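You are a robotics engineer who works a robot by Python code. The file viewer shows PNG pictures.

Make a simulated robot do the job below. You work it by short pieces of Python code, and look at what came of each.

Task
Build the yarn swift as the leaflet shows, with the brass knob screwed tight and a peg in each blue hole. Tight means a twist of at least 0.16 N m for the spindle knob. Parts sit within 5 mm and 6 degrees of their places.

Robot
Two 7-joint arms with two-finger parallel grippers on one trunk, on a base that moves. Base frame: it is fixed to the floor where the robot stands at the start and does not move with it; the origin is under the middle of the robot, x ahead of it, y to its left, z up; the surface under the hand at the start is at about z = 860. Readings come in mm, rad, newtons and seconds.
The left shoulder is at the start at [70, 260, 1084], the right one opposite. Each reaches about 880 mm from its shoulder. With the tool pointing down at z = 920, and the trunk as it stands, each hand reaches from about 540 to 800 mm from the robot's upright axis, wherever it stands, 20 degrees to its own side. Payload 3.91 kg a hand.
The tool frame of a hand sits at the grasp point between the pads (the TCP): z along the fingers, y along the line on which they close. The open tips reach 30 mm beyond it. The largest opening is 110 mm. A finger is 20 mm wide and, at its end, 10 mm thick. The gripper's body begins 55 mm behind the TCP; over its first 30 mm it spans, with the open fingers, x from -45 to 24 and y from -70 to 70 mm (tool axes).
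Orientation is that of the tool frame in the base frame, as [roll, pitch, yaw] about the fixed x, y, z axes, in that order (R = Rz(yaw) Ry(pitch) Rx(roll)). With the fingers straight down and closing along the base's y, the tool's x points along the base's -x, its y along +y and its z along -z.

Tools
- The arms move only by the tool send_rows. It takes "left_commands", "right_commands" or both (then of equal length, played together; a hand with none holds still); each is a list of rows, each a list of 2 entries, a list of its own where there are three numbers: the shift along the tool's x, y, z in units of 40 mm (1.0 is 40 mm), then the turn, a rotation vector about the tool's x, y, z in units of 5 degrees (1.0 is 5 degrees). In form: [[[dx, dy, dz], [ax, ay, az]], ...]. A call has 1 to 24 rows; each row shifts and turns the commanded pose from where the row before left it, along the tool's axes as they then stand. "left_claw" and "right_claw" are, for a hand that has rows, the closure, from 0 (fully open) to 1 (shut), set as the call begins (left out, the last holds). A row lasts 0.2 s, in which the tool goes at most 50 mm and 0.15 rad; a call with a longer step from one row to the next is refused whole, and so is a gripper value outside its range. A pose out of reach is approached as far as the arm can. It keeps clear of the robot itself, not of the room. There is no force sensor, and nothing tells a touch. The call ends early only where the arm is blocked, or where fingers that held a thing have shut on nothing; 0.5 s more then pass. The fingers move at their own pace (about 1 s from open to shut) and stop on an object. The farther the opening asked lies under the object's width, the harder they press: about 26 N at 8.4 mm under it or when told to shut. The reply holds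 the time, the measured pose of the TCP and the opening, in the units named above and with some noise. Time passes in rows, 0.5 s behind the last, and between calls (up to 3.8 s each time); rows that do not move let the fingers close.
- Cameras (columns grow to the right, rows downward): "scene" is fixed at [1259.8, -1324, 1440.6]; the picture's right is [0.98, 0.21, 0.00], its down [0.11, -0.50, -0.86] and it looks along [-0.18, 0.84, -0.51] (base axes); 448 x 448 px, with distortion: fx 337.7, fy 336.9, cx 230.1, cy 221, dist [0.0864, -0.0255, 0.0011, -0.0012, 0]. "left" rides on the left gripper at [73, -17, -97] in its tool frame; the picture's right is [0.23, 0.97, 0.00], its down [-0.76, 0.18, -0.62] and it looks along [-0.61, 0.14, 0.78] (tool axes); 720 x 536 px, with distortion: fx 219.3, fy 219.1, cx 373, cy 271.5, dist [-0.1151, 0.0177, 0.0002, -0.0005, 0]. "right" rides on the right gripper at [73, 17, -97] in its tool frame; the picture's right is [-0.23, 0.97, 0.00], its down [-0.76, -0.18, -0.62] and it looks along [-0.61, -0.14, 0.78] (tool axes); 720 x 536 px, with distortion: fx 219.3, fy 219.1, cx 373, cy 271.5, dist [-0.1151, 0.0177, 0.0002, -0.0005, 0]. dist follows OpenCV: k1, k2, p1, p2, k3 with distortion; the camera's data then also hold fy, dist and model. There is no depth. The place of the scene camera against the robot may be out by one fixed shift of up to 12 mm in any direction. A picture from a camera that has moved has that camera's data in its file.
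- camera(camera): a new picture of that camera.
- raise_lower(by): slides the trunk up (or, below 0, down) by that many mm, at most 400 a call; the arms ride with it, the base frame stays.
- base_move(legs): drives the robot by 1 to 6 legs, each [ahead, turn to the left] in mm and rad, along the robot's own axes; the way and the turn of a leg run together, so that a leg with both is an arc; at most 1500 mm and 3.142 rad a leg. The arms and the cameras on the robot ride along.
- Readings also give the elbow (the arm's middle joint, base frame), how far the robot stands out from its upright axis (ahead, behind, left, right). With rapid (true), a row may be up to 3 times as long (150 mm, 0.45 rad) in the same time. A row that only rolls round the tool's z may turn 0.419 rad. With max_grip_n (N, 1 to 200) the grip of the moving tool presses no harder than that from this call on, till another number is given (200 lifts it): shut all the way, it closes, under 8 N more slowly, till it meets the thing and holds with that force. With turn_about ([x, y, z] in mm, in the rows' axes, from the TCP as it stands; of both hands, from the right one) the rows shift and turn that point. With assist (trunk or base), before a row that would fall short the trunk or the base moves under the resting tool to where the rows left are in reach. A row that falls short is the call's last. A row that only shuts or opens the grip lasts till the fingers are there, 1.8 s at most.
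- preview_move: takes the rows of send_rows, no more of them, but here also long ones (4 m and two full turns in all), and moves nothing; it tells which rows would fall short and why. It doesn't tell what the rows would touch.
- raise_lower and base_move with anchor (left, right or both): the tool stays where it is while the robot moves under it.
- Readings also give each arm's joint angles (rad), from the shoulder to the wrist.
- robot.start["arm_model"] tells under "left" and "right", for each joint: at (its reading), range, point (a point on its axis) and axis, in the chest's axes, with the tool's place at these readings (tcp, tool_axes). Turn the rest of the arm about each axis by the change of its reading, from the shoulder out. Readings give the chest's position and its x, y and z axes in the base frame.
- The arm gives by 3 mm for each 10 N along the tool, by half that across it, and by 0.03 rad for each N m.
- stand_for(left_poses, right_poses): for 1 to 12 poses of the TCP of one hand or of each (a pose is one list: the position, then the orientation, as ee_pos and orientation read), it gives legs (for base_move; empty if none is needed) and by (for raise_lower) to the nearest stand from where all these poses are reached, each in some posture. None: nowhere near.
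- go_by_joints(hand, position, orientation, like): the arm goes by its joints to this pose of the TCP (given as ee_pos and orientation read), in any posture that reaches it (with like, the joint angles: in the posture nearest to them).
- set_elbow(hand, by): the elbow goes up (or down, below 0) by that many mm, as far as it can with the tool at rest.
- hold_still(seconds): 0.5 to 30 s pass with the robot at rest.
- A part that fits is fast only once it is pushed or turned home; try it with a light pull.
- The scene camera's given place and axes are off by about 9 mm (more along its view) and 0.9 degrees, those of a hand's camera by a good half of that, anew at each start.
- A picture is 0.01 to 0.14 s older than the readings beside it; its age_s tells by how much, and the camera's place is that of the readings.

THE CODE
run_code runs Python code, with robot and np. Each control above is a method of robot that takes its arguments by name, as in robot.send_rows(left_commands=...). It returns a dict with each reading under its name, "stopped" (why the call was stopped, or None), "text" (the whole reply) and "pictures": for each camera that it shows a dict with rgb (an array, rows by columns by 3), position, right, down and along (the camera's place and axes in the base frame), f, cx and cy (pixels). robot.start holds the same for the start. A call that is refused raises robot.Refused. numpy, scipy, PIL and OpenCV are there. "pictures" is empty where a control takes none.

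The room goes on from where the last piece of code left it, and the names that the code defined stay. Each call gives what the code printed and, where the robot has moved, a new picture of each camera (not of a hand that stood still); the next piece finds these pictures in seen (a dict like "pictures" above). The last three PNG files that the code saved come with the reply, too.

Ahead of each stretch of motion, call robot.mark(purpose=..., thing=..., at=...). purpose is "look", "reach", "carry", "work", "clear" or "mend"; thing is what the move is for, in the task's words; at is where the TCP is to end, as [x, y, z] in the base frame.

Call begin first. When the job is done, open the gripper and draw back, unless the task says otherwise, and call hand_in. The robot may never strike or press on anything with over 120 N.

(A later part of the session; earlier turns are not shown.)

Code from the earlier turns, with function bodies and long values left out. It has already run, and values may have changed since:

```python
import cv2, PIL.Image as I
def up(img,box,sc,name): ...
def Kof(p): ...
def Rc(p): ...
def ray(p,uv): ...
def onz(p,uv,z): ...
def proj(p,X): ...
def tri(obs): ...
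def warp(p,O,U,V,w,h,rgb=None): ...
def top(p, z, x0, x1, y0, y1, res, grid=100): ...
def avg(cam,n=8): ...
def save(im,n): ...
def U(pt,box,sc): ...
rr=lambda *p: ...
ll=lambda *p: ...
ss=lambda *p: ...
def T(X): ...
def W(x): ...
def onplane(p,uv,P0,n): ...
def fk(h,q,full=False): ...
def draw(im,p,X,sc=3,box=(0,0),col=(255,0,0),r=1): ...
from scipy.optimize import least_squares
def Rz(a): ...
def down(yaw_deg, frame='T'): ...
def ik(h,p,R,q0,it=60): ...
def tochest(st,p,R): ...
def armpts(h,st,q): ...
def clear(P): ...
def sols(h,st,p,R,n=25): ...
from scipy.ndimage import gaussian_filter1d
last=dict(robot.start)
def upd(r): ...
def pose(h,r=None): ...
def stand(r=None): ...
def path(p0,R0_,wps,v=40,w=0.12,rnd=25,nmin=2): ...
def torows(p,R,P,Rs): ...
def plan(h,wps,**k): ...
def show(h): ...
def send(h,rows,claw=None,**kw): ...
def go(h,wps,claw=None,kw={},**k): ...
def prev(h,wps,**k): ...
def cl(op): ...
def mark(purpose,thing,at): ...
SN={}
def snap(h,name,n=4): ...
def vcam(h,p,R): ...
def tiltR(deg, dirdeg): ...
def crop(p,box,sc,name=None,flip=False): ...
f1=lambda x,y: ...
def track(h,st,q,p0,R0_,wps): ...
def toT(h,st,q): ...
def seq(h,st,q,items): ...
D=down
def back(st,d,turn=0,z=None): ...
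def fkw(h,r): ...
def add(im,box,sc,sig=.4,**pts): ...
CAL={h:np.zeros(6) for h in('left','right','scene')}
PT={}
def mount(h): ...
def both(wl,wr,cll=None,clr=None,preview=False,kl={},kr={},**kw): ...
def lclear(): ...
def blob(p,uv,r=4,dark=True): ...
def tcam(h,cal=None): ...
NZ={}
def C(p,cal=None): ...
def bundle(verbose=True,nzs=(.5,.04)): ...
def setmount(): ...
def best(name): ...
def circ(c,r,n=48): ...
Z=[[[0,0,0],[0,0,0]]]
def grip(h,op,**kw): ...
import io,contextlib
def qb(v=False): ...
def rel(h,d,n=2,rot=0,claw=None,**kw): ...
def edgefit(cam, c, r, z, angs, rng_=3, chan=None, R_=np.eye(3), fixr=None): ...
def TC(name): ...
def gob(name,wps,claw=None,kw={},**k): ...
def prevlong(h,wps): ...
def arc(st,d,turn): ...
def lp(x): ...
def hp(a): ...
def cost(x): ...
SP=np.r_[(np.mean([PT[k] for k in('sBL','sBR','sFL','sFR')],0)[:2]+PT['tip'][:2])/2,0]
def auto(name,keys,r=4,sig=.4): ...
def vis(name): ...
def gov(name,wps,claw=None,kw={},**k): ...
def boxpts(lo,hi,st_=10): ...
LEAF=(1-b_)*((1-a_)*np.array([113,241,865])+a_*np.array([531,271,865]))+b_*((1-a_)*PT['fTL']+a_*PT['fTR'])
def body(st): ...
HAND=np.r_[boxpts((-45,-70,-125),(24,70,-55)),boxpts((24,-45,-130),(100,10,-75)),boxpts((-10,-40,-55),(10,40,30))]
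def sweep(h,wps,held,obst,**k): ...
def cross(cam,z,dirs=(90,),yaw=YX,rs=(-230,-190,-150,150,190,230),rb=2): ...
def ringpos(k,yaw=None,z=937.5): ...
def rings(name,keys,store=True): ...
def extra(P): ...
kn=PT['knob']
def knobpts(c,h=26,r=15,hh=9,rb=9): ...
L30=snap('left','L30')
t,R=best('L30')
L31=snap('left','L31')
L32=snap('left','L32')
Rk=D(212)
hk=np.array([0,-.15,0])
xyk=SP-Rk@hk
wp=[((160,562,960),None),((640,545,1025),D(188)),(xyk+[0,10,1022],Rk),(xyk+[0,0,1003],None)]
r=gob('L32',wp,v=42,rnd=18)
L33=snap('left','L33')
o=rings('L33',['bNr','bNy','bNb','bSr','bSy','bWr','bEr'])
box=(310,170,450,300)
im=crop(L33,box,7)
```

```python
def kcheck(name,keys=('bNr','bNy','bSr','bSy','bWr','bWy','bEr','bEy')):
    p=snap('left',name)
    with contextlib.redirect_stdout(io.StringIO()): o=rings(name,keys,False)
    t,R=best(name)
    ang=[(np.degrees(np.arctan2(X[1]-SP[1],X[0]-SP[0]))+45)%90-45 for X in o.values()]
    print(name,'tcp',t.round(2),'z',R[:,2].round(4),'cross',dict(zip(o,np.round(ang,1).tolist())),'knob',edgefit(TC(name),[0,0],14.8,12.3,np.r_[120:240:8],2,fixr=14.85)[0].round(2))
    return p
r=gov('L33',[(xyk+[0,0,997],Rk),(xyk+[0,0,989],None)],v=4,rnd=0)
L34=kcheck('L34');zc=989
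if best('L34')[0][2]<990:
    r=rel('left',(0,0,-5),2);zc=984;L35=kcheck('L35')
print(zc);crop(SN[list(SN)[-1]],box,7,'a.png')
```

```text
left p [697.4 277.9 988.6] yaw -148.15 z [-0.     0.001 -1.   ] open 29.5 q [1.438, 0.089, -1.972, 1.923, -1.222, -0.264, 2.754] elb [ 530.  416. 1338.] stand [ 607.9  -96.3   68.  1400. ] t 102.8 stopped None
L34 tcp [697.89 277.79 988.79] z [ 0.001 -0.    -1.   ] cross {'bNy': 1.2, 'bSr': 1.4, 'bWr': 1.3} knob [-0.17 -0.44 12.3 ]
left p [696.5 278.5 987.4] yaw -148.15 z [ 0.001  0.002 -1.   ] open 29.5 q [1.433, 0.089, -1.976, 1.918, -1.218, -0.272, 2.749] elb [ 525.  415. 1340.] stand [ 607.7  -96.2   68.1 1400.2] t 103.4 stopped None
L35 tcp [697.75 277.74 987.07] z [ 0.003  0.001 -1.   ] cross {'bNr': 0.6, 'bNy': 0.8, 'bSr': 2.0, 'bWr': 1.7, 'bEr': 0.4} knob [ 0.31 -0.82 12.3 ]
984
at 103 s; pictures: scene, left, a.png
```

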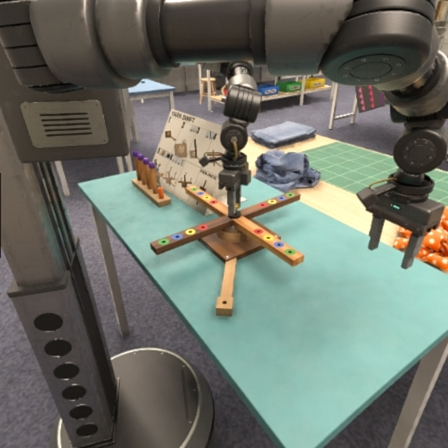

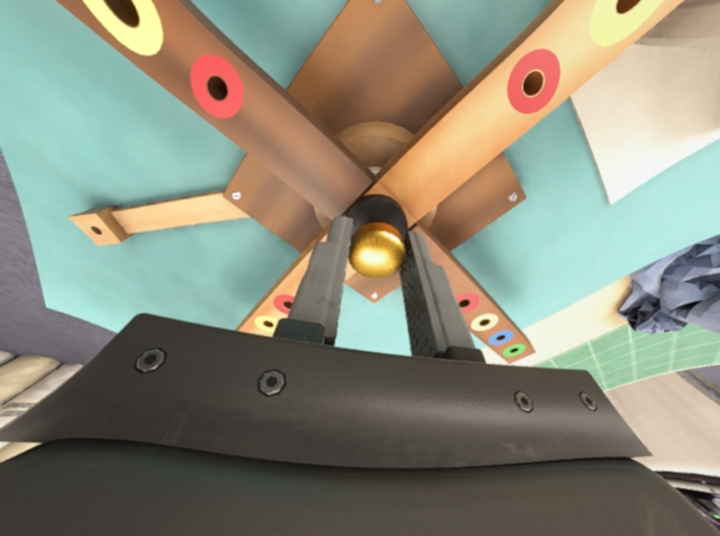

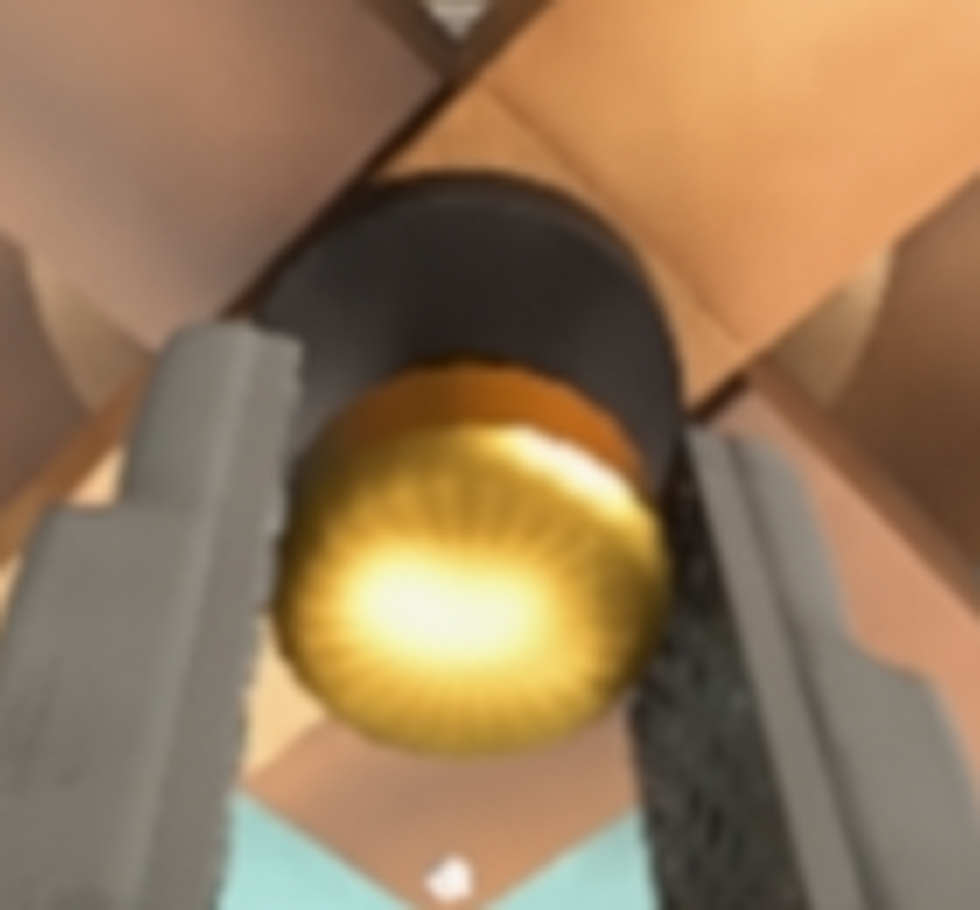

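```python
def roll(deg,step=22.):
    n=int(np.ceil(abs(deg)/step+1));w=np.ones(n);w[0]=w[-1]=.5;return [[[0,0,0],[0,0,float(deg*a/w.sum()/5)]] for a in w]
def allow(r): print([l for l in r['text'].split('\n') if 'allow' in l])
allow(r);print(robot.preview_move(left_commands=roll(320))['text'])
mark('work','brass knob',xyk+[0,0,982])
r=send('left',roll(320));allow(r)
L36=kcheck('L36');crop(L36,box,7,'a.png')
```

```text
["left joints allow a turn about the tool's z of: [5.934, -0.175]"]
every row is in reach
left p [696.3 278.3 984.9] yaw -108.66 z [ 0.003  0.004 -1.   ] open 29.0 q [1.642, -0.045, -2.288, 1.951, -0.867, -0.187, -2.749] elb [ 570.  400. 1404.] stand [ 607.   -96.1   68.1 1398. ] t 107.6 stopped None
["left joints allow a turn about the tool's z of: [0.349, -5.76]"]
L36 tcp [697.23 278.05 985.05] z [ 0.004  0.005 -1.   ] cross {'bNr': 0.7, 'bWr': 1.2, 'bWy': 1.2, 'bEr': 1.2, 'bEy': 1.2} knob [-0.51  0.94 12.3 ]
at 108 s; pictures: scene, left, a.png
```

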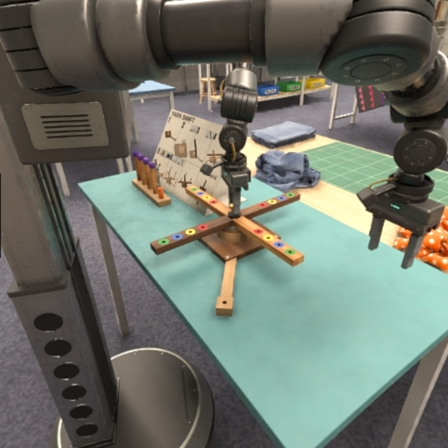

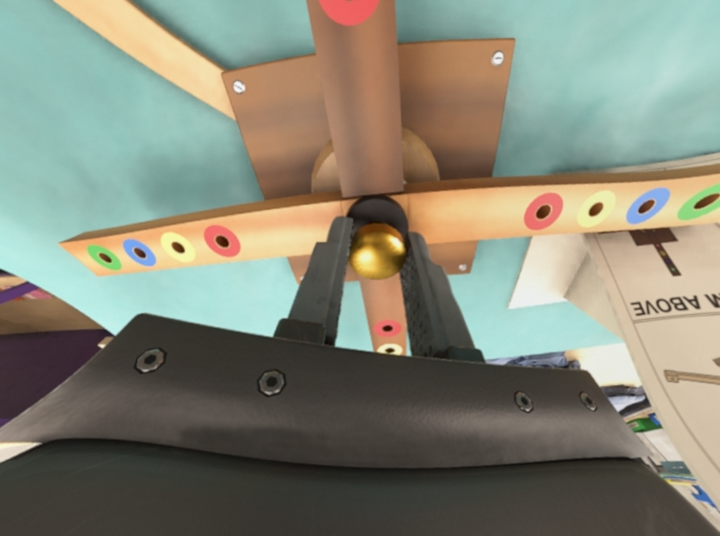

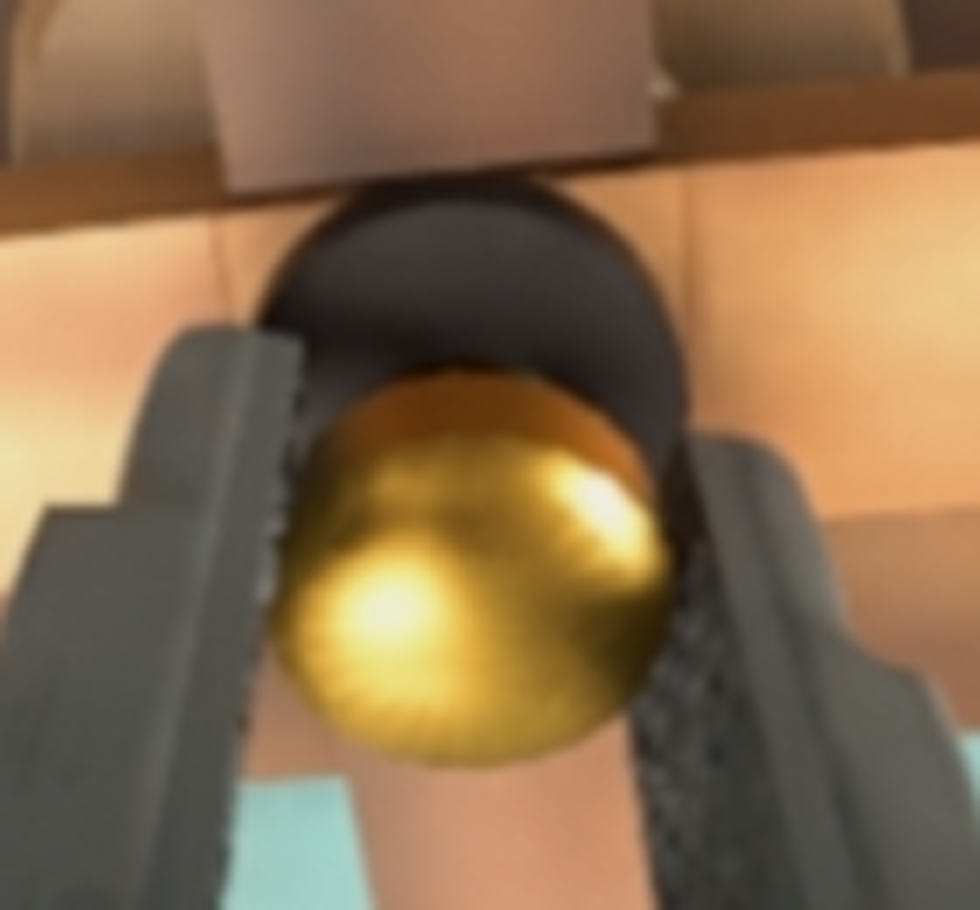

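```python
def locate(name,keys,pri=1.0):
    # refine only this picture's pose from rings of known place
    NZ[name]=np.zeros(6)
    with contextlib.redirect_stdout(io.StringIO()): o=rings(name,keys,False)
    uv=np.array([proj(C(name),X) for X in o.values()]);X=np.array([PT[k] if k in PT else ringpos(k) for k in o]);h=SN[name]['hand']
    s=least_squares(lambda x:np.r_[((proj(C(name,CAL[h]+x),X)-uv)/.3).ravel(),x/np.repeat([pri,.06],3)],np.zeros(6),loss='soft_l1');NZ[name]=s.x
    return len(o),s.fun[:-6].std()*.3
YX=1.2;ALLR=[f'b{d}{c}' for d in'NSEW' for c in'ryb']
def knobz(name):
    n,e=locate(name,ALLR);t,R=vis(name);c=edgefit(TC(name),[0,0],14.8,12.3,np.r_[130:231:8],2.5,fixr=14.85)[0]
    X=t+R@c;o=C(name)['position'];d=X-o;s=(SP[:2]-o[:2])@d[:2]/(d[:2]@d[:2]);print(name,n,round(e,2),'tcp',t.round(2),'knob top',(o+s*d).round(2))
for nm in('L34','L35','L36'):knobz(nm)
r=send('left',Z*2+roll(-324),cl(44));allow(r)
L37=kcheck('L37');knobz('L37');crop(L37,box,7,'a.png')
```

```text
L34 5 0.29 tcp [697.46 277.82 989.32] knob top [697.48 277.24 977.77]
L35 6 0.21 tcp [697.16 278.22 986.52] knob top [697.36 277.35 974.2 ]
L36 7 0.17 tcp [697.09 278.24 984.38] knob top [696.39 277.5  974.11]
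left p [697.4 277.6 983.6] yaw -143.85 z [ 0.007  0.002 -1.   ] open 44.1 q [1.401, 0.101, -1.939, 1.915, -1.257, -0.29, 2.812] elb [ 523.  413. 1326.] stand [ 606.7  -96.    68.1 1399.8] t 112.0 stopped None
["left joints allow a turn about the tool's z of: [5.934, -0.175]"]
L37 tcp [697.66 276.61 984.03] z [ 0.006  0.002 -1.   ] cross {'bSr': 1.7, 'bWr': 1.8} knob [-1.52  0.43 12.3 ]
L37 2 0.03 tcp [697.54 276.88 983.93] knob top [697.48 277.28 973.88]
at 112 s; pictures: scene, left, a.png
```

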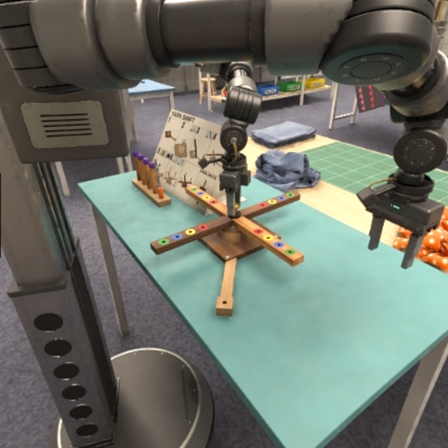

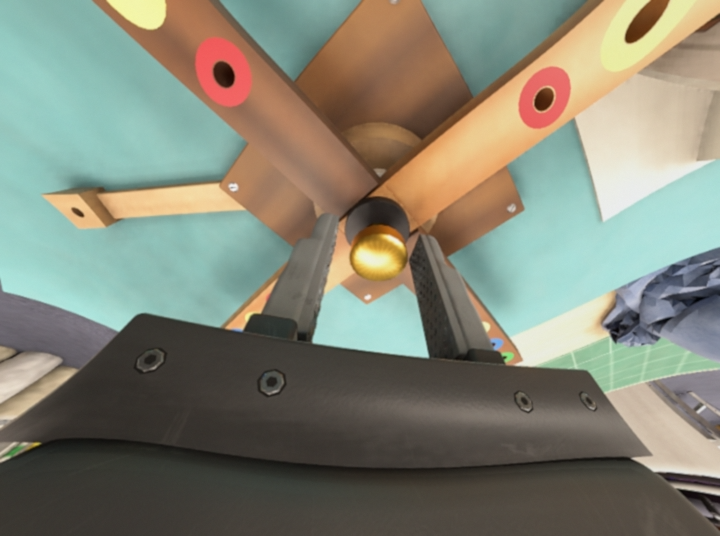

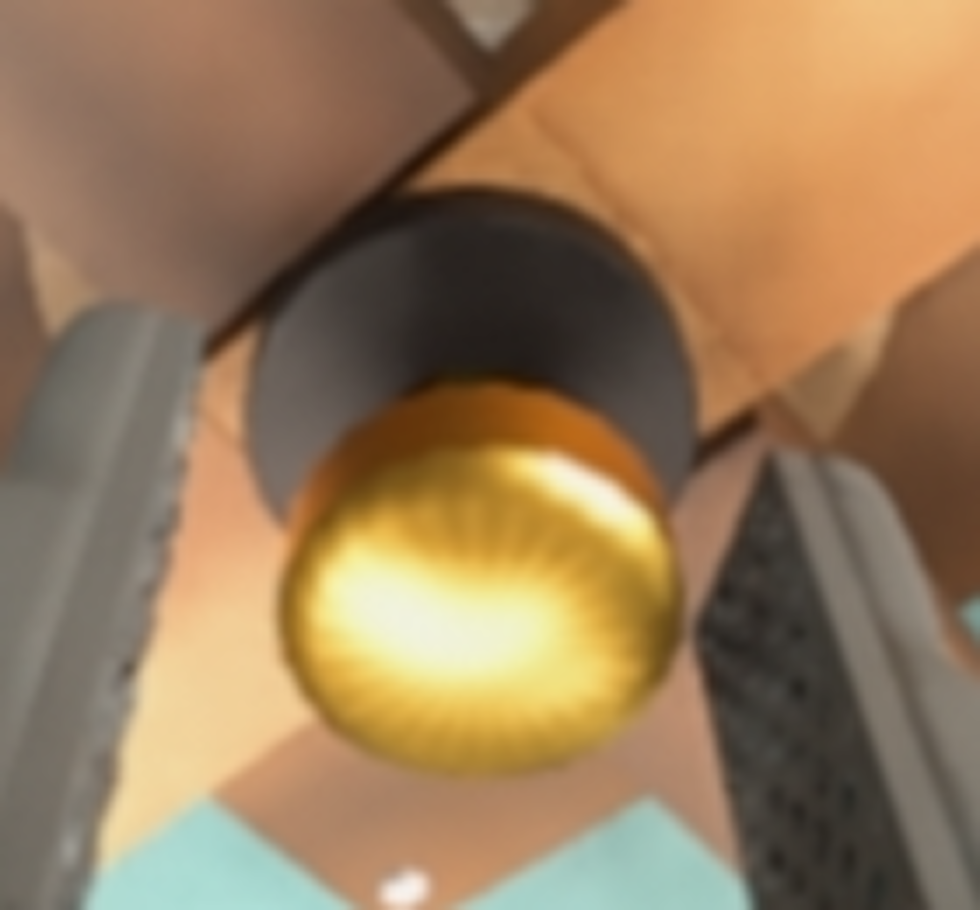

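```python
SK=[avg('scene',10)]
def stroke(n,force,deg=324,dz=1.0):
    r=grip('left',0,max_grip_n=force);a=kcheck(f'K{n}a')
    r=send('left',[[[0,0,dz/40],[0,0,0]]]*(dz>0)+roll(deg));b=kcheck(f'K{n}b');knobz(f'K{n}a');knobz(f'K{n}b')
    save(np.hstack([crop(a,box,5),crop(b,box,5)]),'a.png');return r
r=stroke(2,12)
```

```text
left p [697.3 277.2 983.9] yaw -144.08 z [ 0.006  0.    -1.   ] open 29.0 q [1.403, 0.101, -1.939, 1.913, -1.258, -0.29, 2.808] elb [ 523.  413. 1326.] stand [ 607.   -95.2   68.1 1400.5] t 113.5 stopped None
K2a tcp [697.65 277.89 984.33] z [ 0.005  0.002 -1.   ] cross {'bSr': 1.8, 'bWr': 1.2, 'bEr': 0.9, 'bEy': 1.1} knob [-1.44 -0.22 12.3 ]
left p [697.  277.8 983.8] yaw -108.09 z [ 0.003 -0.001 -1.   ] open 28.9 q [1.611, -0.028, -2.262, 1.934, -0.899, -0.192, -2.765] elb [ 565.  403. 1398.] stand [ 606.8  -96.9   68.1 1401.2] t 117.4 stopped None
K2b tcp [697.75 278.17 983.77] z [ 0.002 -0.    -1.   ] cross {'bNr': 0.5, 'bWr': 0.5, 'bWy': 0.8, 'bEr': 1.8, 'bEy': 1.7} knob [-1.29  1.32 12.3 ]
K2a 5 0.14 tcp [697.12 278.18 983.63] knob top [697.31 277.41 973.85]
K2b 7 0.15 tcp [697.1  278.21 982.65] knob top [696.47 277.49 973.46]
at 117 s; pictures: scene, left, a.png
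```

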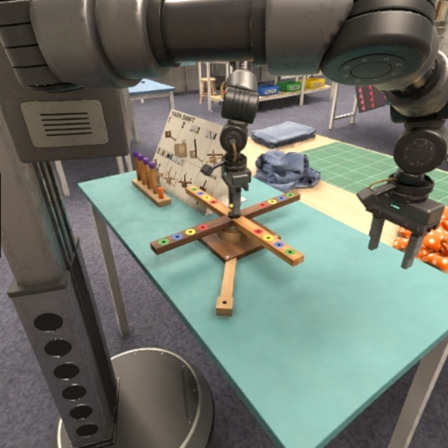

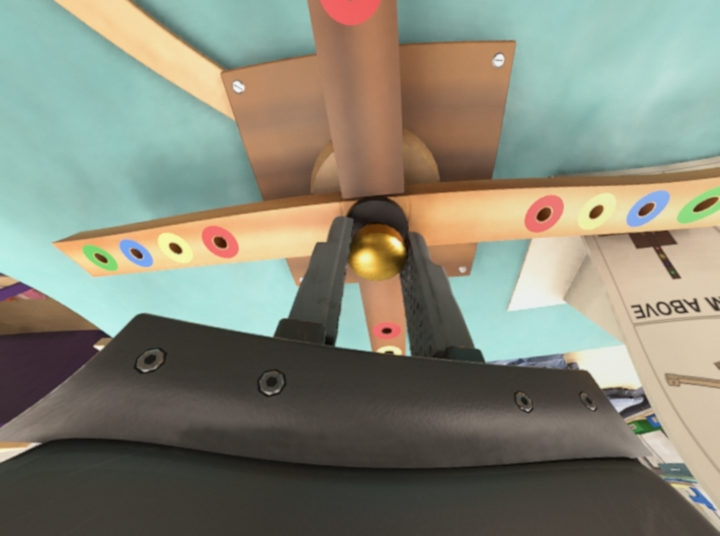

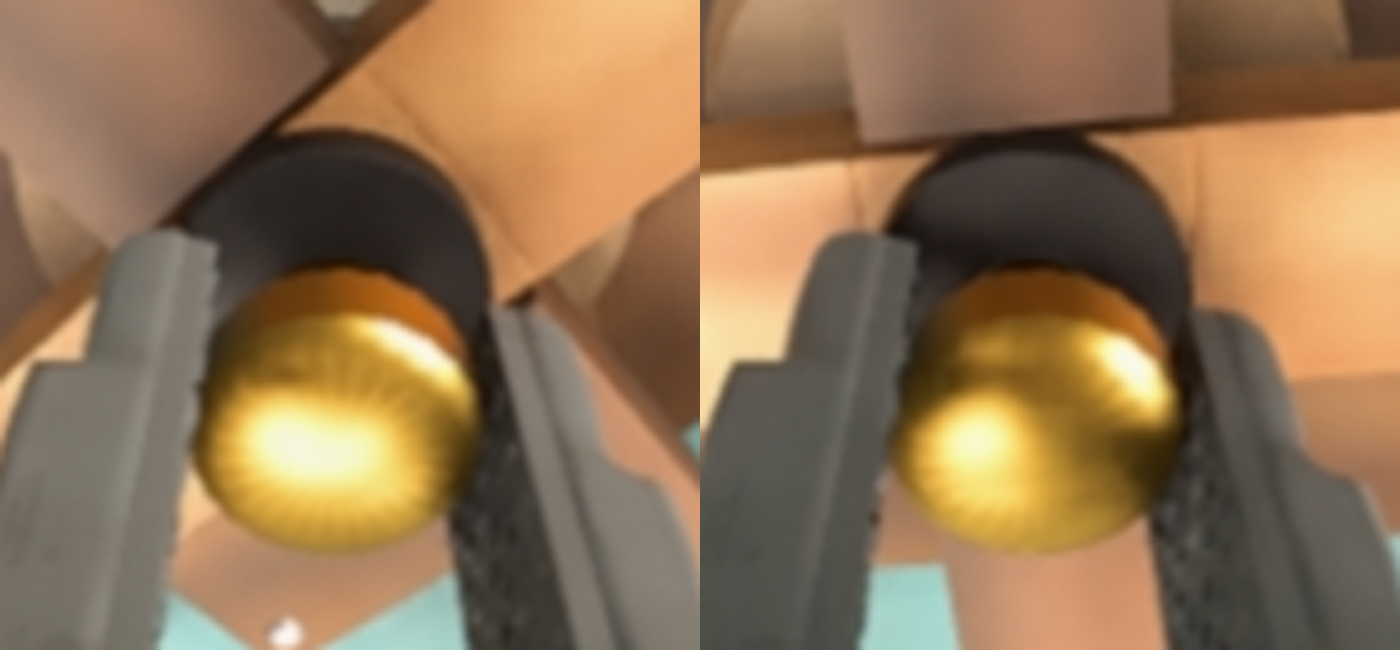

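```python
def polar(name):
    c=edgefit(TC(name),[0,0],14.8,12.3,np.r_[130:231:8],2.5,fixr=14.85)[0];bestv=None
    a=np.linspace(0,2*np.pi,720,endpoint=False);rr_=np.linspace(6,12.5,14);g=SN[name]['rgb'].astype(np.float32).mean(2);tc=TC(name)
    for dx in np.arange(-2,1.6,.25):
      for dy in np.arange(-2,2.1,.25):
        X=c+[dx,dy,0]+np.stack([rr_[:,None]*np.cos(a),rr_[:,None]*np.sin(a),0*rr_[:,None]*a],-1);uv=proj(tc,X).astype(np.float32)
        v=cv2.remap(g,uv[...,0],uv[...,1],cv2.INTER_CUBIC);F=np.fft.rfft(v.mean(0))/360
        k=NF or 20+int(np.argmax(np.abs(F[20:60])))
        if bestv is None or abs(F[k])>bestv[0]: bestv=(abs(F[k]),k,-np.degrees(np.angle(F[k]))/k,c[0]+dx,c[1]+dy)
    print(name,np.round(bestv,2));return bestv
NF=0
for nm in('L31','L32','L33','L34','L35','L36','L37','K2a','K2b'):polar(nm)
def shift(n1,n2,z,mask):
    a,b=[top(C(n),z,SP[0]-70,SP[0]+70,SP[1]-70,SP[1]+70,.2,0).astype(np.float32).mean(2) for n in(n1,n2)]
    y,x=np.mgrid[0:a.shape[0],0:a.shape[1]];m=mask((x-350)*.2,-(y-350)*.2).astype(np.uint8)
    cc,M=cv2.findTransformECC(a,b,np.eye(2,3,dtype=np.float32),cv2.MOTION_TRANSLATION,(3,100,1e-6),m,5);return np.array([M[0,2],-M[1,2]])*.2,cc
def dzk(n1,n2):
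    o=C(n1)['position'];d=SP[:2]-o[:2];L=np.linalg.norm(d);d/=L
    s1,c1=shift(n1,n2,973,lambda x,y:np.hypot(x,y)<15)
    s0,c0=shift(n1,n2,937.4,lambda x,y:(x*d[0]+y*d[1]<-8)&(np.hypot(x,y)<30))
    print(n1,n2,'knob',s1.round(2),'cross',s0.round(2),'dz %.2f'%((s1-s0)@d*(o[2]-973)/L),round(c1,3),round(c0,3))
dzk('L34','L35');dzk('L35','K2a');dzk('L37','K2a');dzk('L36','K2b')
```

```text
L31 [ 2.5  24.   -6.41 -1.61 -0.02]
L32 [ 2.42 24.   -6.41 -1.62 -0.05]
L33 [ 2.27 24.   -6.49 -1.5  -0.04]
L34 [ 2.25 24.   -6.43 -1.47 -0.11]
L35 [ 2.22 24.   -6.4  -1.16 -0.08]
L36 [ 1.   23.   -6.17 -2.41 -0.14]
L37 [ 1.96 24.   -1.85 -2.94  1.31]
K2a [ 1.97 24.   -1.86 -2.64  0.49]
K2b [ 1.07 24.   -4.69 -2.26  0.01]
L34 L35 knob [-1.59 -1.  ] cross [0.01 0.11] dz -2.83 0.991 0.997
L35 K2a knob [-0.37 -0.28] cross [-0.   -0.03] dz -0.63 0.988 0.997
L37 K2a knob [-0.12  0.87] cross [-0.27  0.35] dz 0.69 0.921 0.982
L36 K2b knob [-0.02 -0.56] cross [ 0.05 -0.03] dz -0.74 0.991 0.995
at 117 s; pictures: none, as the robot has not moved
```

```python
NF=24
def dzk(n1,n2):
    o=C(n1)['position'];d=SP[:2]-o[:2];L=np.linalg.norm(d);d/=L
    s1,c1=shift(n1,n2,972,lambda x,y:np.hypot(x,y)<15)
    s0,c0=shift(n1,n2,937.4,lambda x,y:(x*d[0]+y*d[1]<-8)&(np.hypot(x,y)<30))
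    dz=(s1-s0)@d*(o[2]-972)/L;print(n1,n2,'dz %.2f'%dz,round(c1,3),round(c0,3));return dz
def cycle(n,force=15):
    r=send('left',Z*2+roll(-324),cl(44));assert not r['stopped']
    r=grip('left',0,max_grip_n=force);a=kcheck(f'K{n}a');knobz(f'K{n}a');polar(f'K{n}a');dzk(f'K{n-1}a',f'K{n}a')
    assert 27<last['left_opening']<31
    rows=roll(324);rows[0]=[[0,0,.7/40],[0,0,1.5]];rows[1][1][2]+=roll(324)[0][1][2]-1.5-.3;rows[2][1][2]+=.3
    r=send('left',rows);b=kcheck(f'K{n}b');knobz(f'K{n}b')
    save(np.hstack([crop(a,box,5),crop(b,box,5)]),'a.png');return r,dzk(f'K{n-1}b',f'K{n}b')
for n in(3,4):
    r,dz=cycle(n)
    if r['stopped'] or dz>-.55:break
```

```text
left p [697.1 277.4 984.3] yaw -144.02 z [ 0.003  0.001 -1.   ] open 43.9 q [1.391, 0.105, -1.925, 1.909, -1.271, -0.293, 2.803] elb [ 521.  413. 1322.] stand [ 607.2  -98.3   68.  1400. ] t 121.8 stopped None
left p [697.8 277.6 983.8] yaw -143.91 z [ 0.001  0.001 -1.   ] open 29.2 q [1.391, 0.105, -1.925, 1.908, -1.272, -0.291, 2.803] elb [ 521.  413. 1322.] stand [ 606.7  -98.3   68.1 1400.1] t 123.4 stopped None
K3a tcp [697.27 277.55 983.83] z [ 0.002 -0.    -1.   ] cross {'bSr': 1.5, 'bWr': 0.7, 'bEr': 1.2, 'bEy': 1.2} knob [-1.84 -0.61 12.3 ]
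K3a 5 0.16 tcp [696.49 277.78 983.23] knob top [697.3  277.41 973.  ]
K3a [ 2.09 24.   -7.01 -3.12  0.38]
K2a K3a dz -0.86 0.993 0.997
left p [697.2 276.3 981.5] yaw -108.09 z [ 0.002  0.001 -1.   ] open 29.2 q [1.609, -0.023, -2.25, 1.941, -0.913, -0.194, -2.763] elb [ 562.  405. 1394.] stand [ 606.4  -96.5   68.1 1399.1] t 127.0 stopped None
K3b tcp [697.22 276.24 982.26] z [ 0.001  0.    -1.   ] cross {'bNr': 0.6, 'bWr': 1.9, 'bWy': 1.7, 'bEr': 0.2, 'bEy': 0.5} knob [-1.49  1.   12.3 ]
K3b 7 0.16 tcp [696.75 277.47 982.25] knob top [696.39 277.49 972.27]
K2b K3b dz -1.26 0.99 0.996
left p [697.8 277.8 983.9] yaw -143.85 z [ 0.004  0.001 -1.   ] open 44.1 q [1.414, 0.094, -1.96, 1.909, -1.234, -0.283, 2.812] elb [ 524.  414. 1331.] stand [ 607.2  -96.3   68.  1400.3] t 131.5 stopped None
left p [696.6 278.7 982.6] yaw -143.85 z [ 0.003  0.003 -1.   ] open 29.1 q [1.414, 0.094, -1.962, 1.909, -1.236, -0.284, 2.813] elb [ 524.  414. 1331.] stand [ 607.   -95.9   68.1 1400.3] t 133.0 stopped None
K4a tcp [697.48 278.02 982.26] z [ 0.003  0.003 -1.   ] cross {'bSr': 1.7, 'bWr': 1.9, 'bEr': 0.3, 'bEy': 0.6} knob [-0.89 -0.39 12.3 ]
K4a 5 0.14 tcp [697.16 278.16 982.34] knob top [697.51 277.25 971.69]
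K4a [ 2.01 24.    0.93 -2.33  0.35]
K3a K4a dz -0.85 0.993 0.997
left p [697.2 276.9 982.3] yaw -107.97 z [-0.  0. -1.] open 29.1 q [1.628, -0.038, -2.279, 1.941, -0.878, -0.183, -2.752] elb [ 569.  401. 1400.] stand [ 605.9  -96.5   68.  1398.2] t 136.6 stopped None
K4b tcp [697.54 277.05 981.89] z [-0.001 -0.    -1.   ] cross {'bNr': 0.3, 'bWr': 1.6, 'bWy': 1.5, 'bEr': 0.3, 'bEy': 0.5} knob [-0.9   0.71 12.3 ]
K4b 7 0.15 tcp [696.91 278.17 981.49] knob top [696.59 277.48 971.58]
K3b K4b dz -0.51 0.993 0.996
at 137 s; pictures: scene, a.png
```

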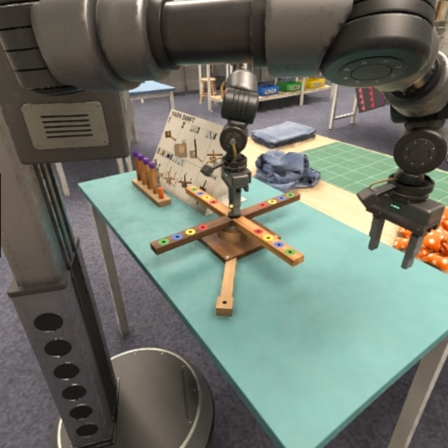

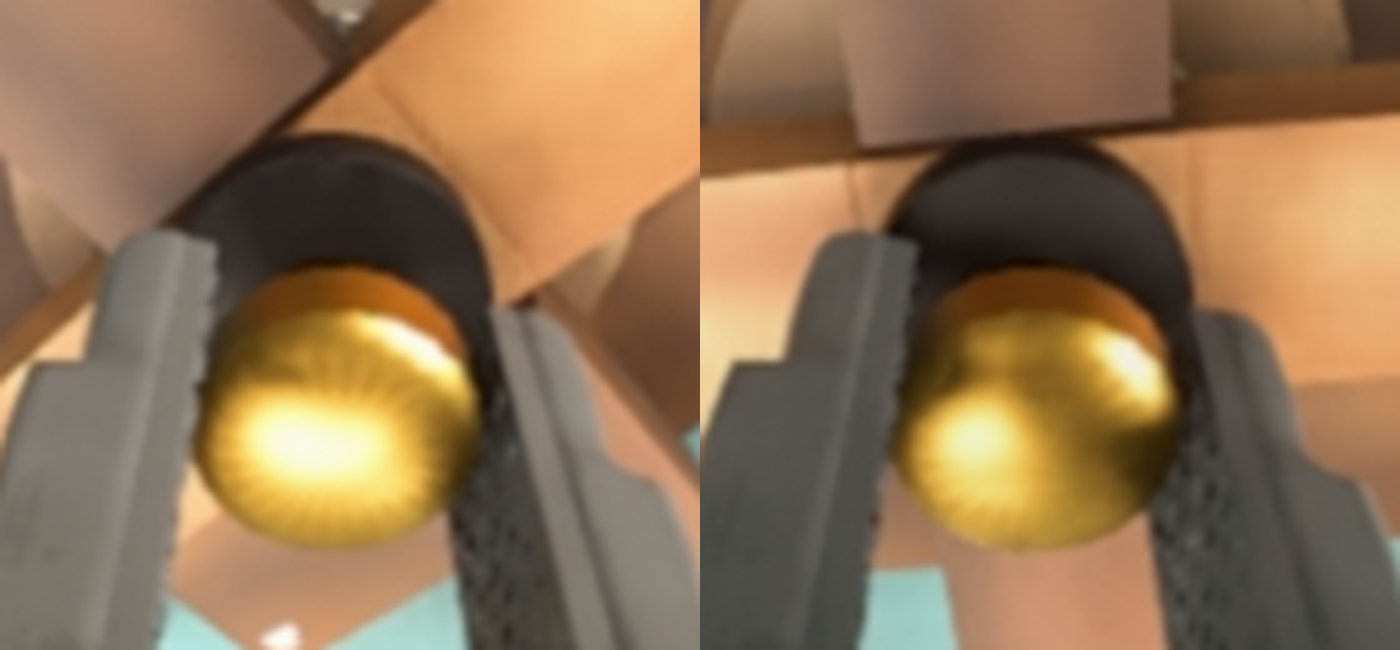

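```python
def phase(name):
    # facet phase, centre fixed from the silhouette by ECC against a reference of the same light
    a=np.linspace(0,2*np.pi,720,endpoint=False);rr_=np.linspace(7,13.5,20);g=SN[name]['rgb'].astype(np.float32).mean(2);tc=TC(name)
    c=edgefit(tc,[0,0],14.8,12.3,np.r_[150:211:5],2.5,fixr=14.85)[0];c=np.array([c[0]-1.3,.35,12.3])
    X=c+np.stack([rr_[:,None]*np.cos(a),rr_[:,None]*np.sin(a),0*rr_[:,None]*a],-1);uv=proj(tc,X).astype(np.float32)
    v=cv2.remap(g,uv[...,0],uv[...,1],cv2.INTER_CUBIC);v=v-gaussian_filter1d(v,14,axis=1,mode='wrap');F=np.fft.rfft(v.mean(0))[24]/360
    print(name,round(abs(F),2),round(-np.degrees(np.angle(F))/24,2));return np.clip(128+v*20,0,255).astype(np.uint8)
save(cv2.resize(np.vstack([np.pad(phase(f'K{n}{s_}'),((0,2),(0,0))) for n in(2,3,4) for s_ in'ab']),None,fx=2,fy=4),'a.png')
```

```text
K2a 1.95 -1.76
K2b 0.44 -3.71
K3a 2.03 -6.93
K3b 0.66 5.54
K4a 1.89 0.92
K4b 0.28 2.06
at 137 s; pictures: a.png
```

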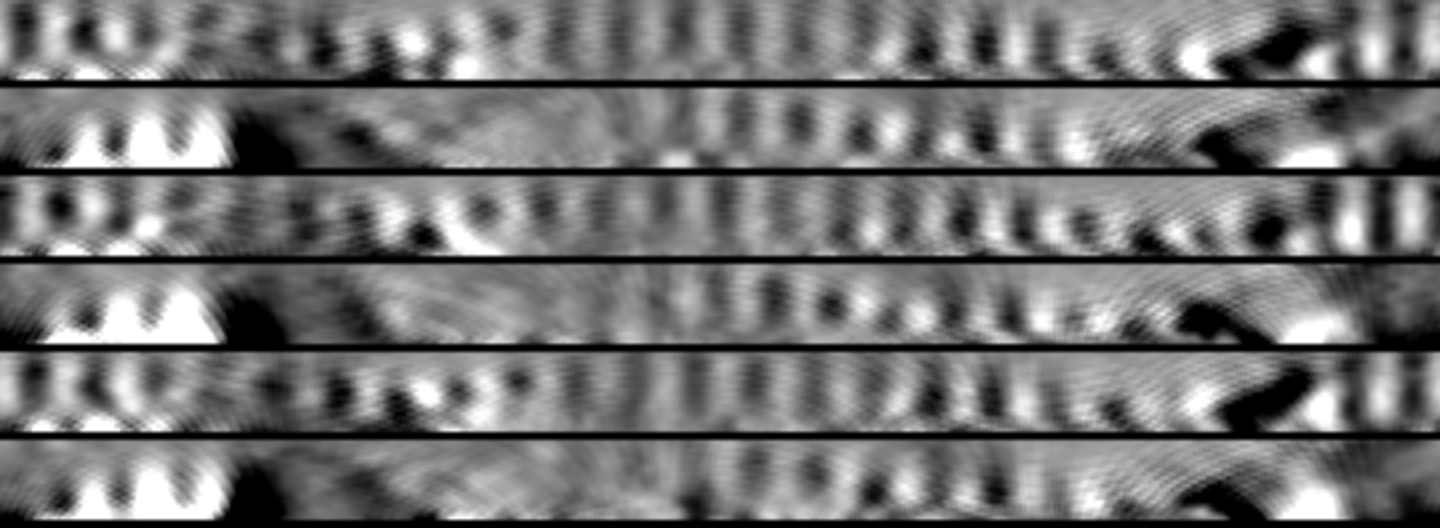

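```python
def ph(name):
    with contextlib.redirect_stdout(io.StringIO()): v=phase(name).astype(float)[2:17].mean(0)-128
    a=np.arange(720)/2;w=np.exp(-((a-220)/30)**2);F=(v*w*np.exp(-1j*np.radians(a)*24)).sum()/w.sum();return -np.degrees(np.angle(F))/24
def slip(a,b): return round((ph(b)-ph(a)+7.5)%15-7.5,2)
print([slip(f'K{n}a',f'K{n}b') for n in(2,3,4)])
for n in(5,6):
    r,dz=cycle(n);sl=slip(f'K{n}a',f'K{n}b');print('SLIP',sl)
    if r['stopped'] or dz>-.4 or abs(sl)>2:break
save(cv2.resize(np.vstack([np.pad(phase(f'K{m}{s_}'),((0,2),(0,0))) for m in range(4,n+1) for s_ in'ab']),None,fx=2,fy=4),'b.png')
```

```text
[np.float64(-0.28), np.float64(-2.72), np.float64(0.82)]
left p [697.4 277.8 981.4] yaw -143.79 z [ 0.006  0.001 -1.   ] open 44.1 q [1.393, 0.099, -1.937, 1.902, -1.26, -0.297, 2.805] elb [ 523.  413. 1325.] stand [ 605.9  -96.    68.  1400.8] t 140.9 stopped None
left p [697.7 278.2 982.2] yaw -144.02 z [ 0.005  0.005 -1.   ] open 28.9 q [1.393, 0.099, -1.937, 1.904, -1.262, -0.297, 2.801] elb [ 523.  413. 1325.] stand [ 605.9  -95.6   68.1 1400.8] t 142.2 stopped None
K5a tcp [697.68 277.71 982.59] z [ 0.004  0.005 -1.   ] cross {'bSr': 1.8, 'bWr': 1.5, 'bEr': 0.6, 'bEy': 0.8} knob [-0.46 -0.4  12.3 ]
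K5a 5 0.17 tcp [697.24 278.14 981.8 ] knob top [697.47 277.28 970.63]
K5a [ 1.91 24.   -4.84 -2.15  0.11]
K4a K5a dz -0.83 0.996 0.998
left p [696.3 276.5 981.1] yaw -107.74 z [ 0.007  0.002 -1.   ] open 29.3 q [1.602, -0.028, -2.271, 1.93, -0.89, -0.202, -2.763] elb [ 564.  403. 1397.] stand [ 605.8  -97.2   68.1 1403.8] t 145.8 stopped None
K5b tcp [697.25 276.5  981.48] z [ 0.006  0.002 -1.   ] cross {'bNr': 0.1, 'bWr': 1.4, 'bWy': 1.4, 'bEr': 1.1, 'bEy': 1.2} knob [-1.94  1.57 12.3 ]
K5b 7 0.16 tcp [696.61 276.98 980.76] knob top [696.12 277.5  970.94]
K4b K5b dz -1.20 0.988 0.994
SLIP -6.15
K4a 1.89 0.92
K4b 0.28 2.06
K5a 1.61 -5.26
K5b 0.7 2.48
at 146 s; pictures: scene, a.png, b.png
```

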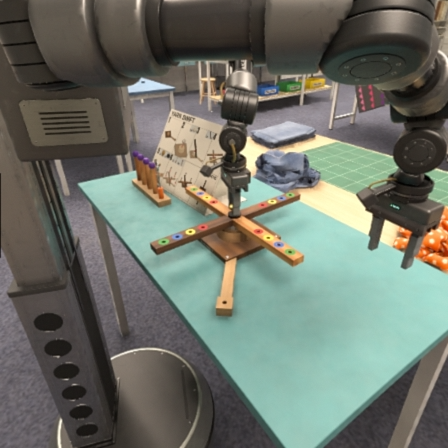

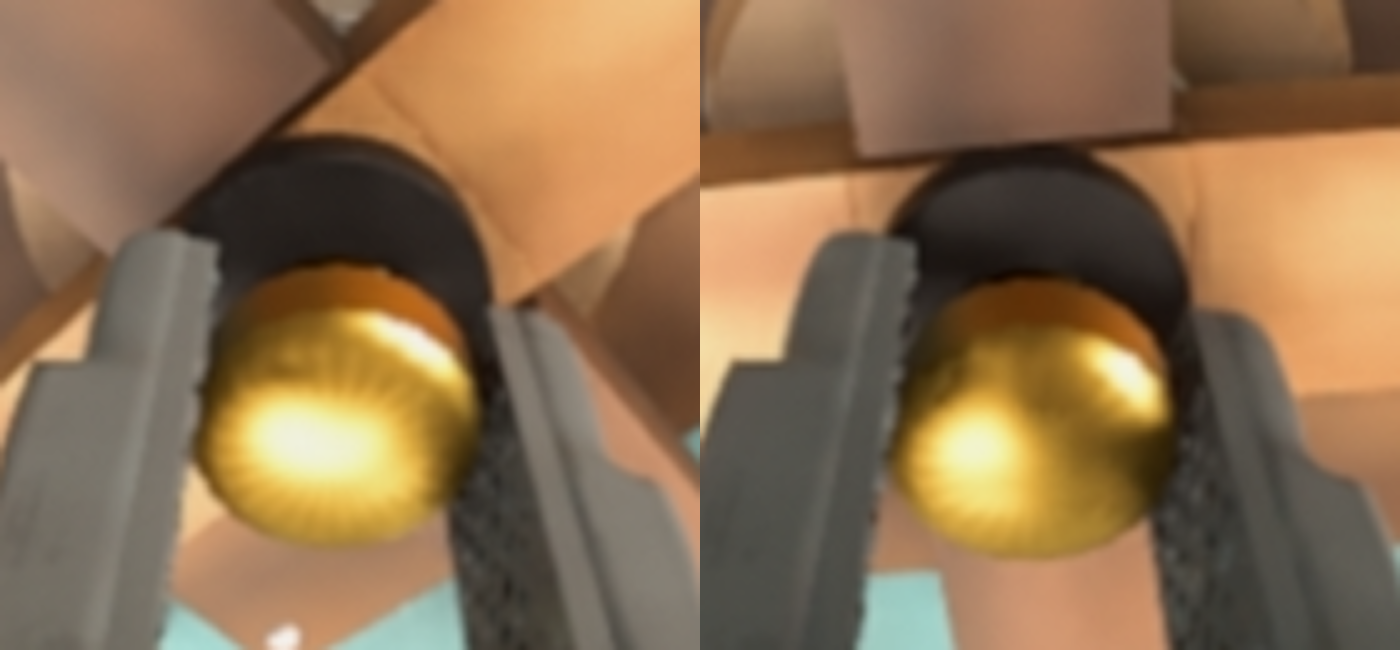

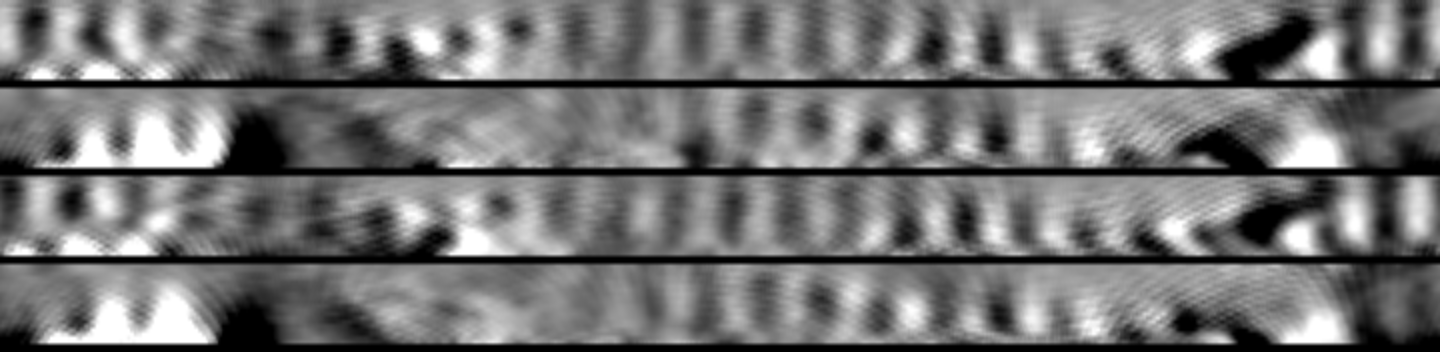

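```python
r=send('left',[[[0,0,0],[0,0,.6]]]*2);allow(r)
b=kcheck('K5c');print('slip',slip('K5b','K5c'));knobz('K5c')
save(cv2.resize(np.vstack([np.pad(phase(m),((0,2),(0,0))) for m in('K5b','K5c')]),None,fx=2,fy=4),'b.png')
save(np.hstack([crop(SN['K5b'],box,5),crop(b,box,5)]),'a.png')
```

```text
left p [696.3 276.6 981. ] yaw -113.65 z [ 0.003  0.003 -1.   ] open 29.0 q [1.607, -0.037, -2.279, 1.929, -0.881, -0.197, -2.862] elb [ 566.  400. 1399.] stand [ 605.5  -96.8   68.1 1403.8] t 146.6 stopped None
["left joints allow a turn about the tool's z of: [0.175, -5.934]"]
K5c tcp [697.32 276.12 980.64] z [ 0.002  0.002 -1.   ] cross {'bWr': 2.1, 'bWy': 1.9, 'bEr': 0.1, 'bEy': 0.4} knob [-1.72  1.43 12.3 ]
slip -6.53
K5c 6 0.11 tcp [696.89 277.25 980.7 ] knob top [696.24 277.59 971.  ]
K5b 0.7 2.48
K5c 0.92 -4.33
at 147 s; pictures: scene, left, b.png, a.png
```

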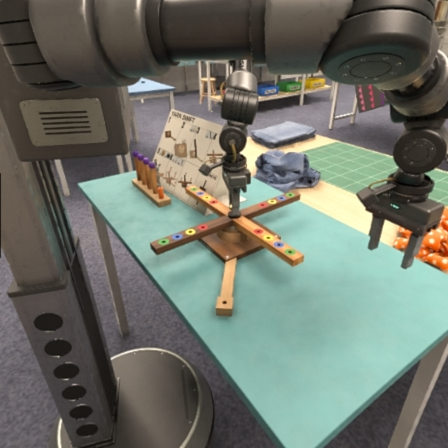

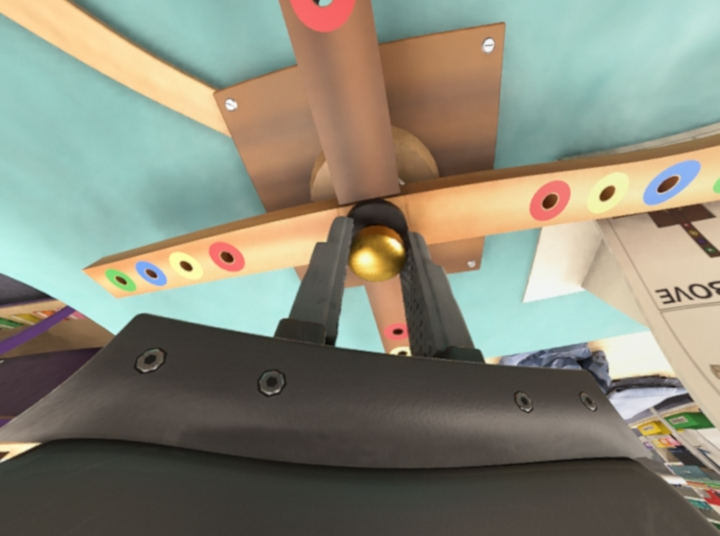

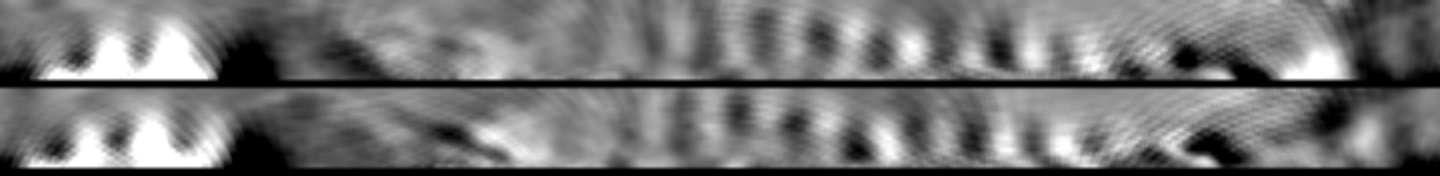

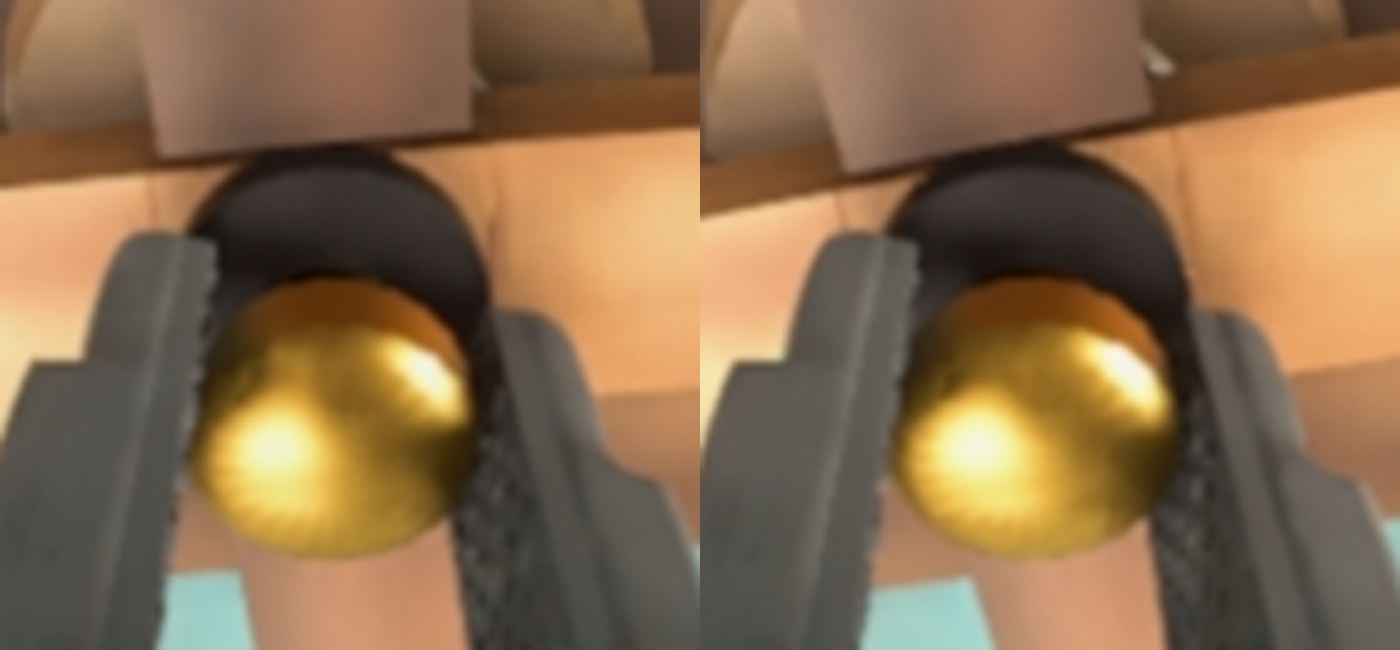

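```python
def TR_(az,tilt=45): return tiltR(tilt,az)@D(az+180)
GZ=18.
def tcp_at(g,R): return np.array(g,float)-GZ*R[:,2]
def wpt(g,az,tilt=45): R=TR_(az,tilt);return (tcp_at(g,R),R)
HN,HE,HS,HW=[ringpos('b'+d+'b') for d in'NESW'];HG=PT['gh'];print(HN,HE,HS,HW,HG)
def pegjob(u,H,az,azp=90,via=[]):
    return [('pick%d'%u,[wpt((u,150,1010),azp),wpt((u,196,955),azp)]),('place',[wpt((u,196,1040),azp)]+[wpt(v,(az+azp)/2) for v in via]+[wpt((H[0],H[1],1060),az),wpt((H[0],H[1],1010),az)]),
            ('back',[wpt((H[0]-50*np.cos(np.radians(az)),H[1]-50*np.sin(np.radians(az)),1080),az)]+[wpt(v,(az+azp)/2) for v in via])]
st=stand();q0=np.array(last['left_joint angles']);q0[6]=1.5
q0=seq('left',st,q0,[('up',[((697,277,1040),None)])]);print(np.degrees(np.arctan2(*toT('left',st,q0)[1][1::-1,0])))
jobs=pegjob(307,HN,65,95,[(560,250,1090)])+pegjob(257,HE,45,100,[(600,220,1090)])+pegjob(207,HW,80,105)+pegjob(157,HS,45,110,[(500,130,1070)])
gj=[('gpick',[wpt((340,150,960),70),wpt((357,196,900),70)]),('gplace',[wpt((357,196,1000),70),wpt((931,82,1000),70),wpt((931,82,903),70)]),('b',[wpt((900,40,1000),70),wpt((600,130,1010),70)])]
for d,tn,z in[(280,-10,1400),(300,-20,1400),(330,-20,1400),(300,-20,1300),(350,-30,1400),(350,-30,1300)]:
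    s3=back(st,d,tn,z);print(np.round(s3),armpts('left',s3,q0)[1].round())
    seq('left',s3,q0,gj+jobs)
```

```text
[693.27  467.416 937.5  ] [887.207 281.437 937.5  ] [701.228  87.5   937.5  ] [507.291 273.479 937.5  ] [931.405  82.409 884.718]
   up 228 [ 1.74 -0.02 -2.2   2.04 -0.92 -0.12  1.58]
136.15299877335468
[ 501. -357.   58. 1400.] [ 317. -160. 1400.]
   gpick 280 [ 0.24  1.13 -1.44  2.03  0.72 -0.9   1.12]
   gplace FAIL [ 722.  111. 1013.] [ 0.118 -0.391 -0.564  1.84   1.441 -0.802 -0.924]
[ 493. -375.   48. 1400.] [ 347. -149. 1400.]
   gpick 263 [-0.59  0.3   0.36  2.06 -0.21 -0.77  0.62]
   gplace FAIL [ 746.  106. 1013.] [ 0.145 -0.391 -0.388  1.882  1.445 -0.768 -0.953]
[ 482. -403.   48. 1400.] [ 335. -177. 1400.]
   gpick 290 [ 0.06  1.24 -1.28  1.99  0.7  -0.87  1.3 ]
   gplace 318 [ 0.67 -0.39 -0.9   0.56  0.79 -0.9   0.62]
   b 291 [ 1.34  0.54 -2.56  2.21  1.22 -1.72  1.42]
   pick307 FAIL [309. 161. 995.] [ 1.429  1.279 -2.556  2.382 -0.343 -1.532  2.837]
[ 493. -375.   48. 1300.] [ 347. -149. 1300.]
   gpick FAIL [580.  11. 949.] [ 1.723  0.291 -2.364  2.488 -0.927 -0.757  2.259]
[ 475. -421.   38. 1400.] [ 369. -174. 1400.]
   gpick FAIL [ 592.  -40. 1013.] [ 1.615  0.323 -2.466  2.492 -0.928 -0.958  2.338]
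[ 475. -421.   38. 1300.] [ 369. -174. 1300.]
   gpick FAIL [623. -62. 947.] [ 1.728  0.243 -2.361  2.48  -0.948 -0.71   2.24 ]
at 147 s; pictures: none, as the robot has not moved
```

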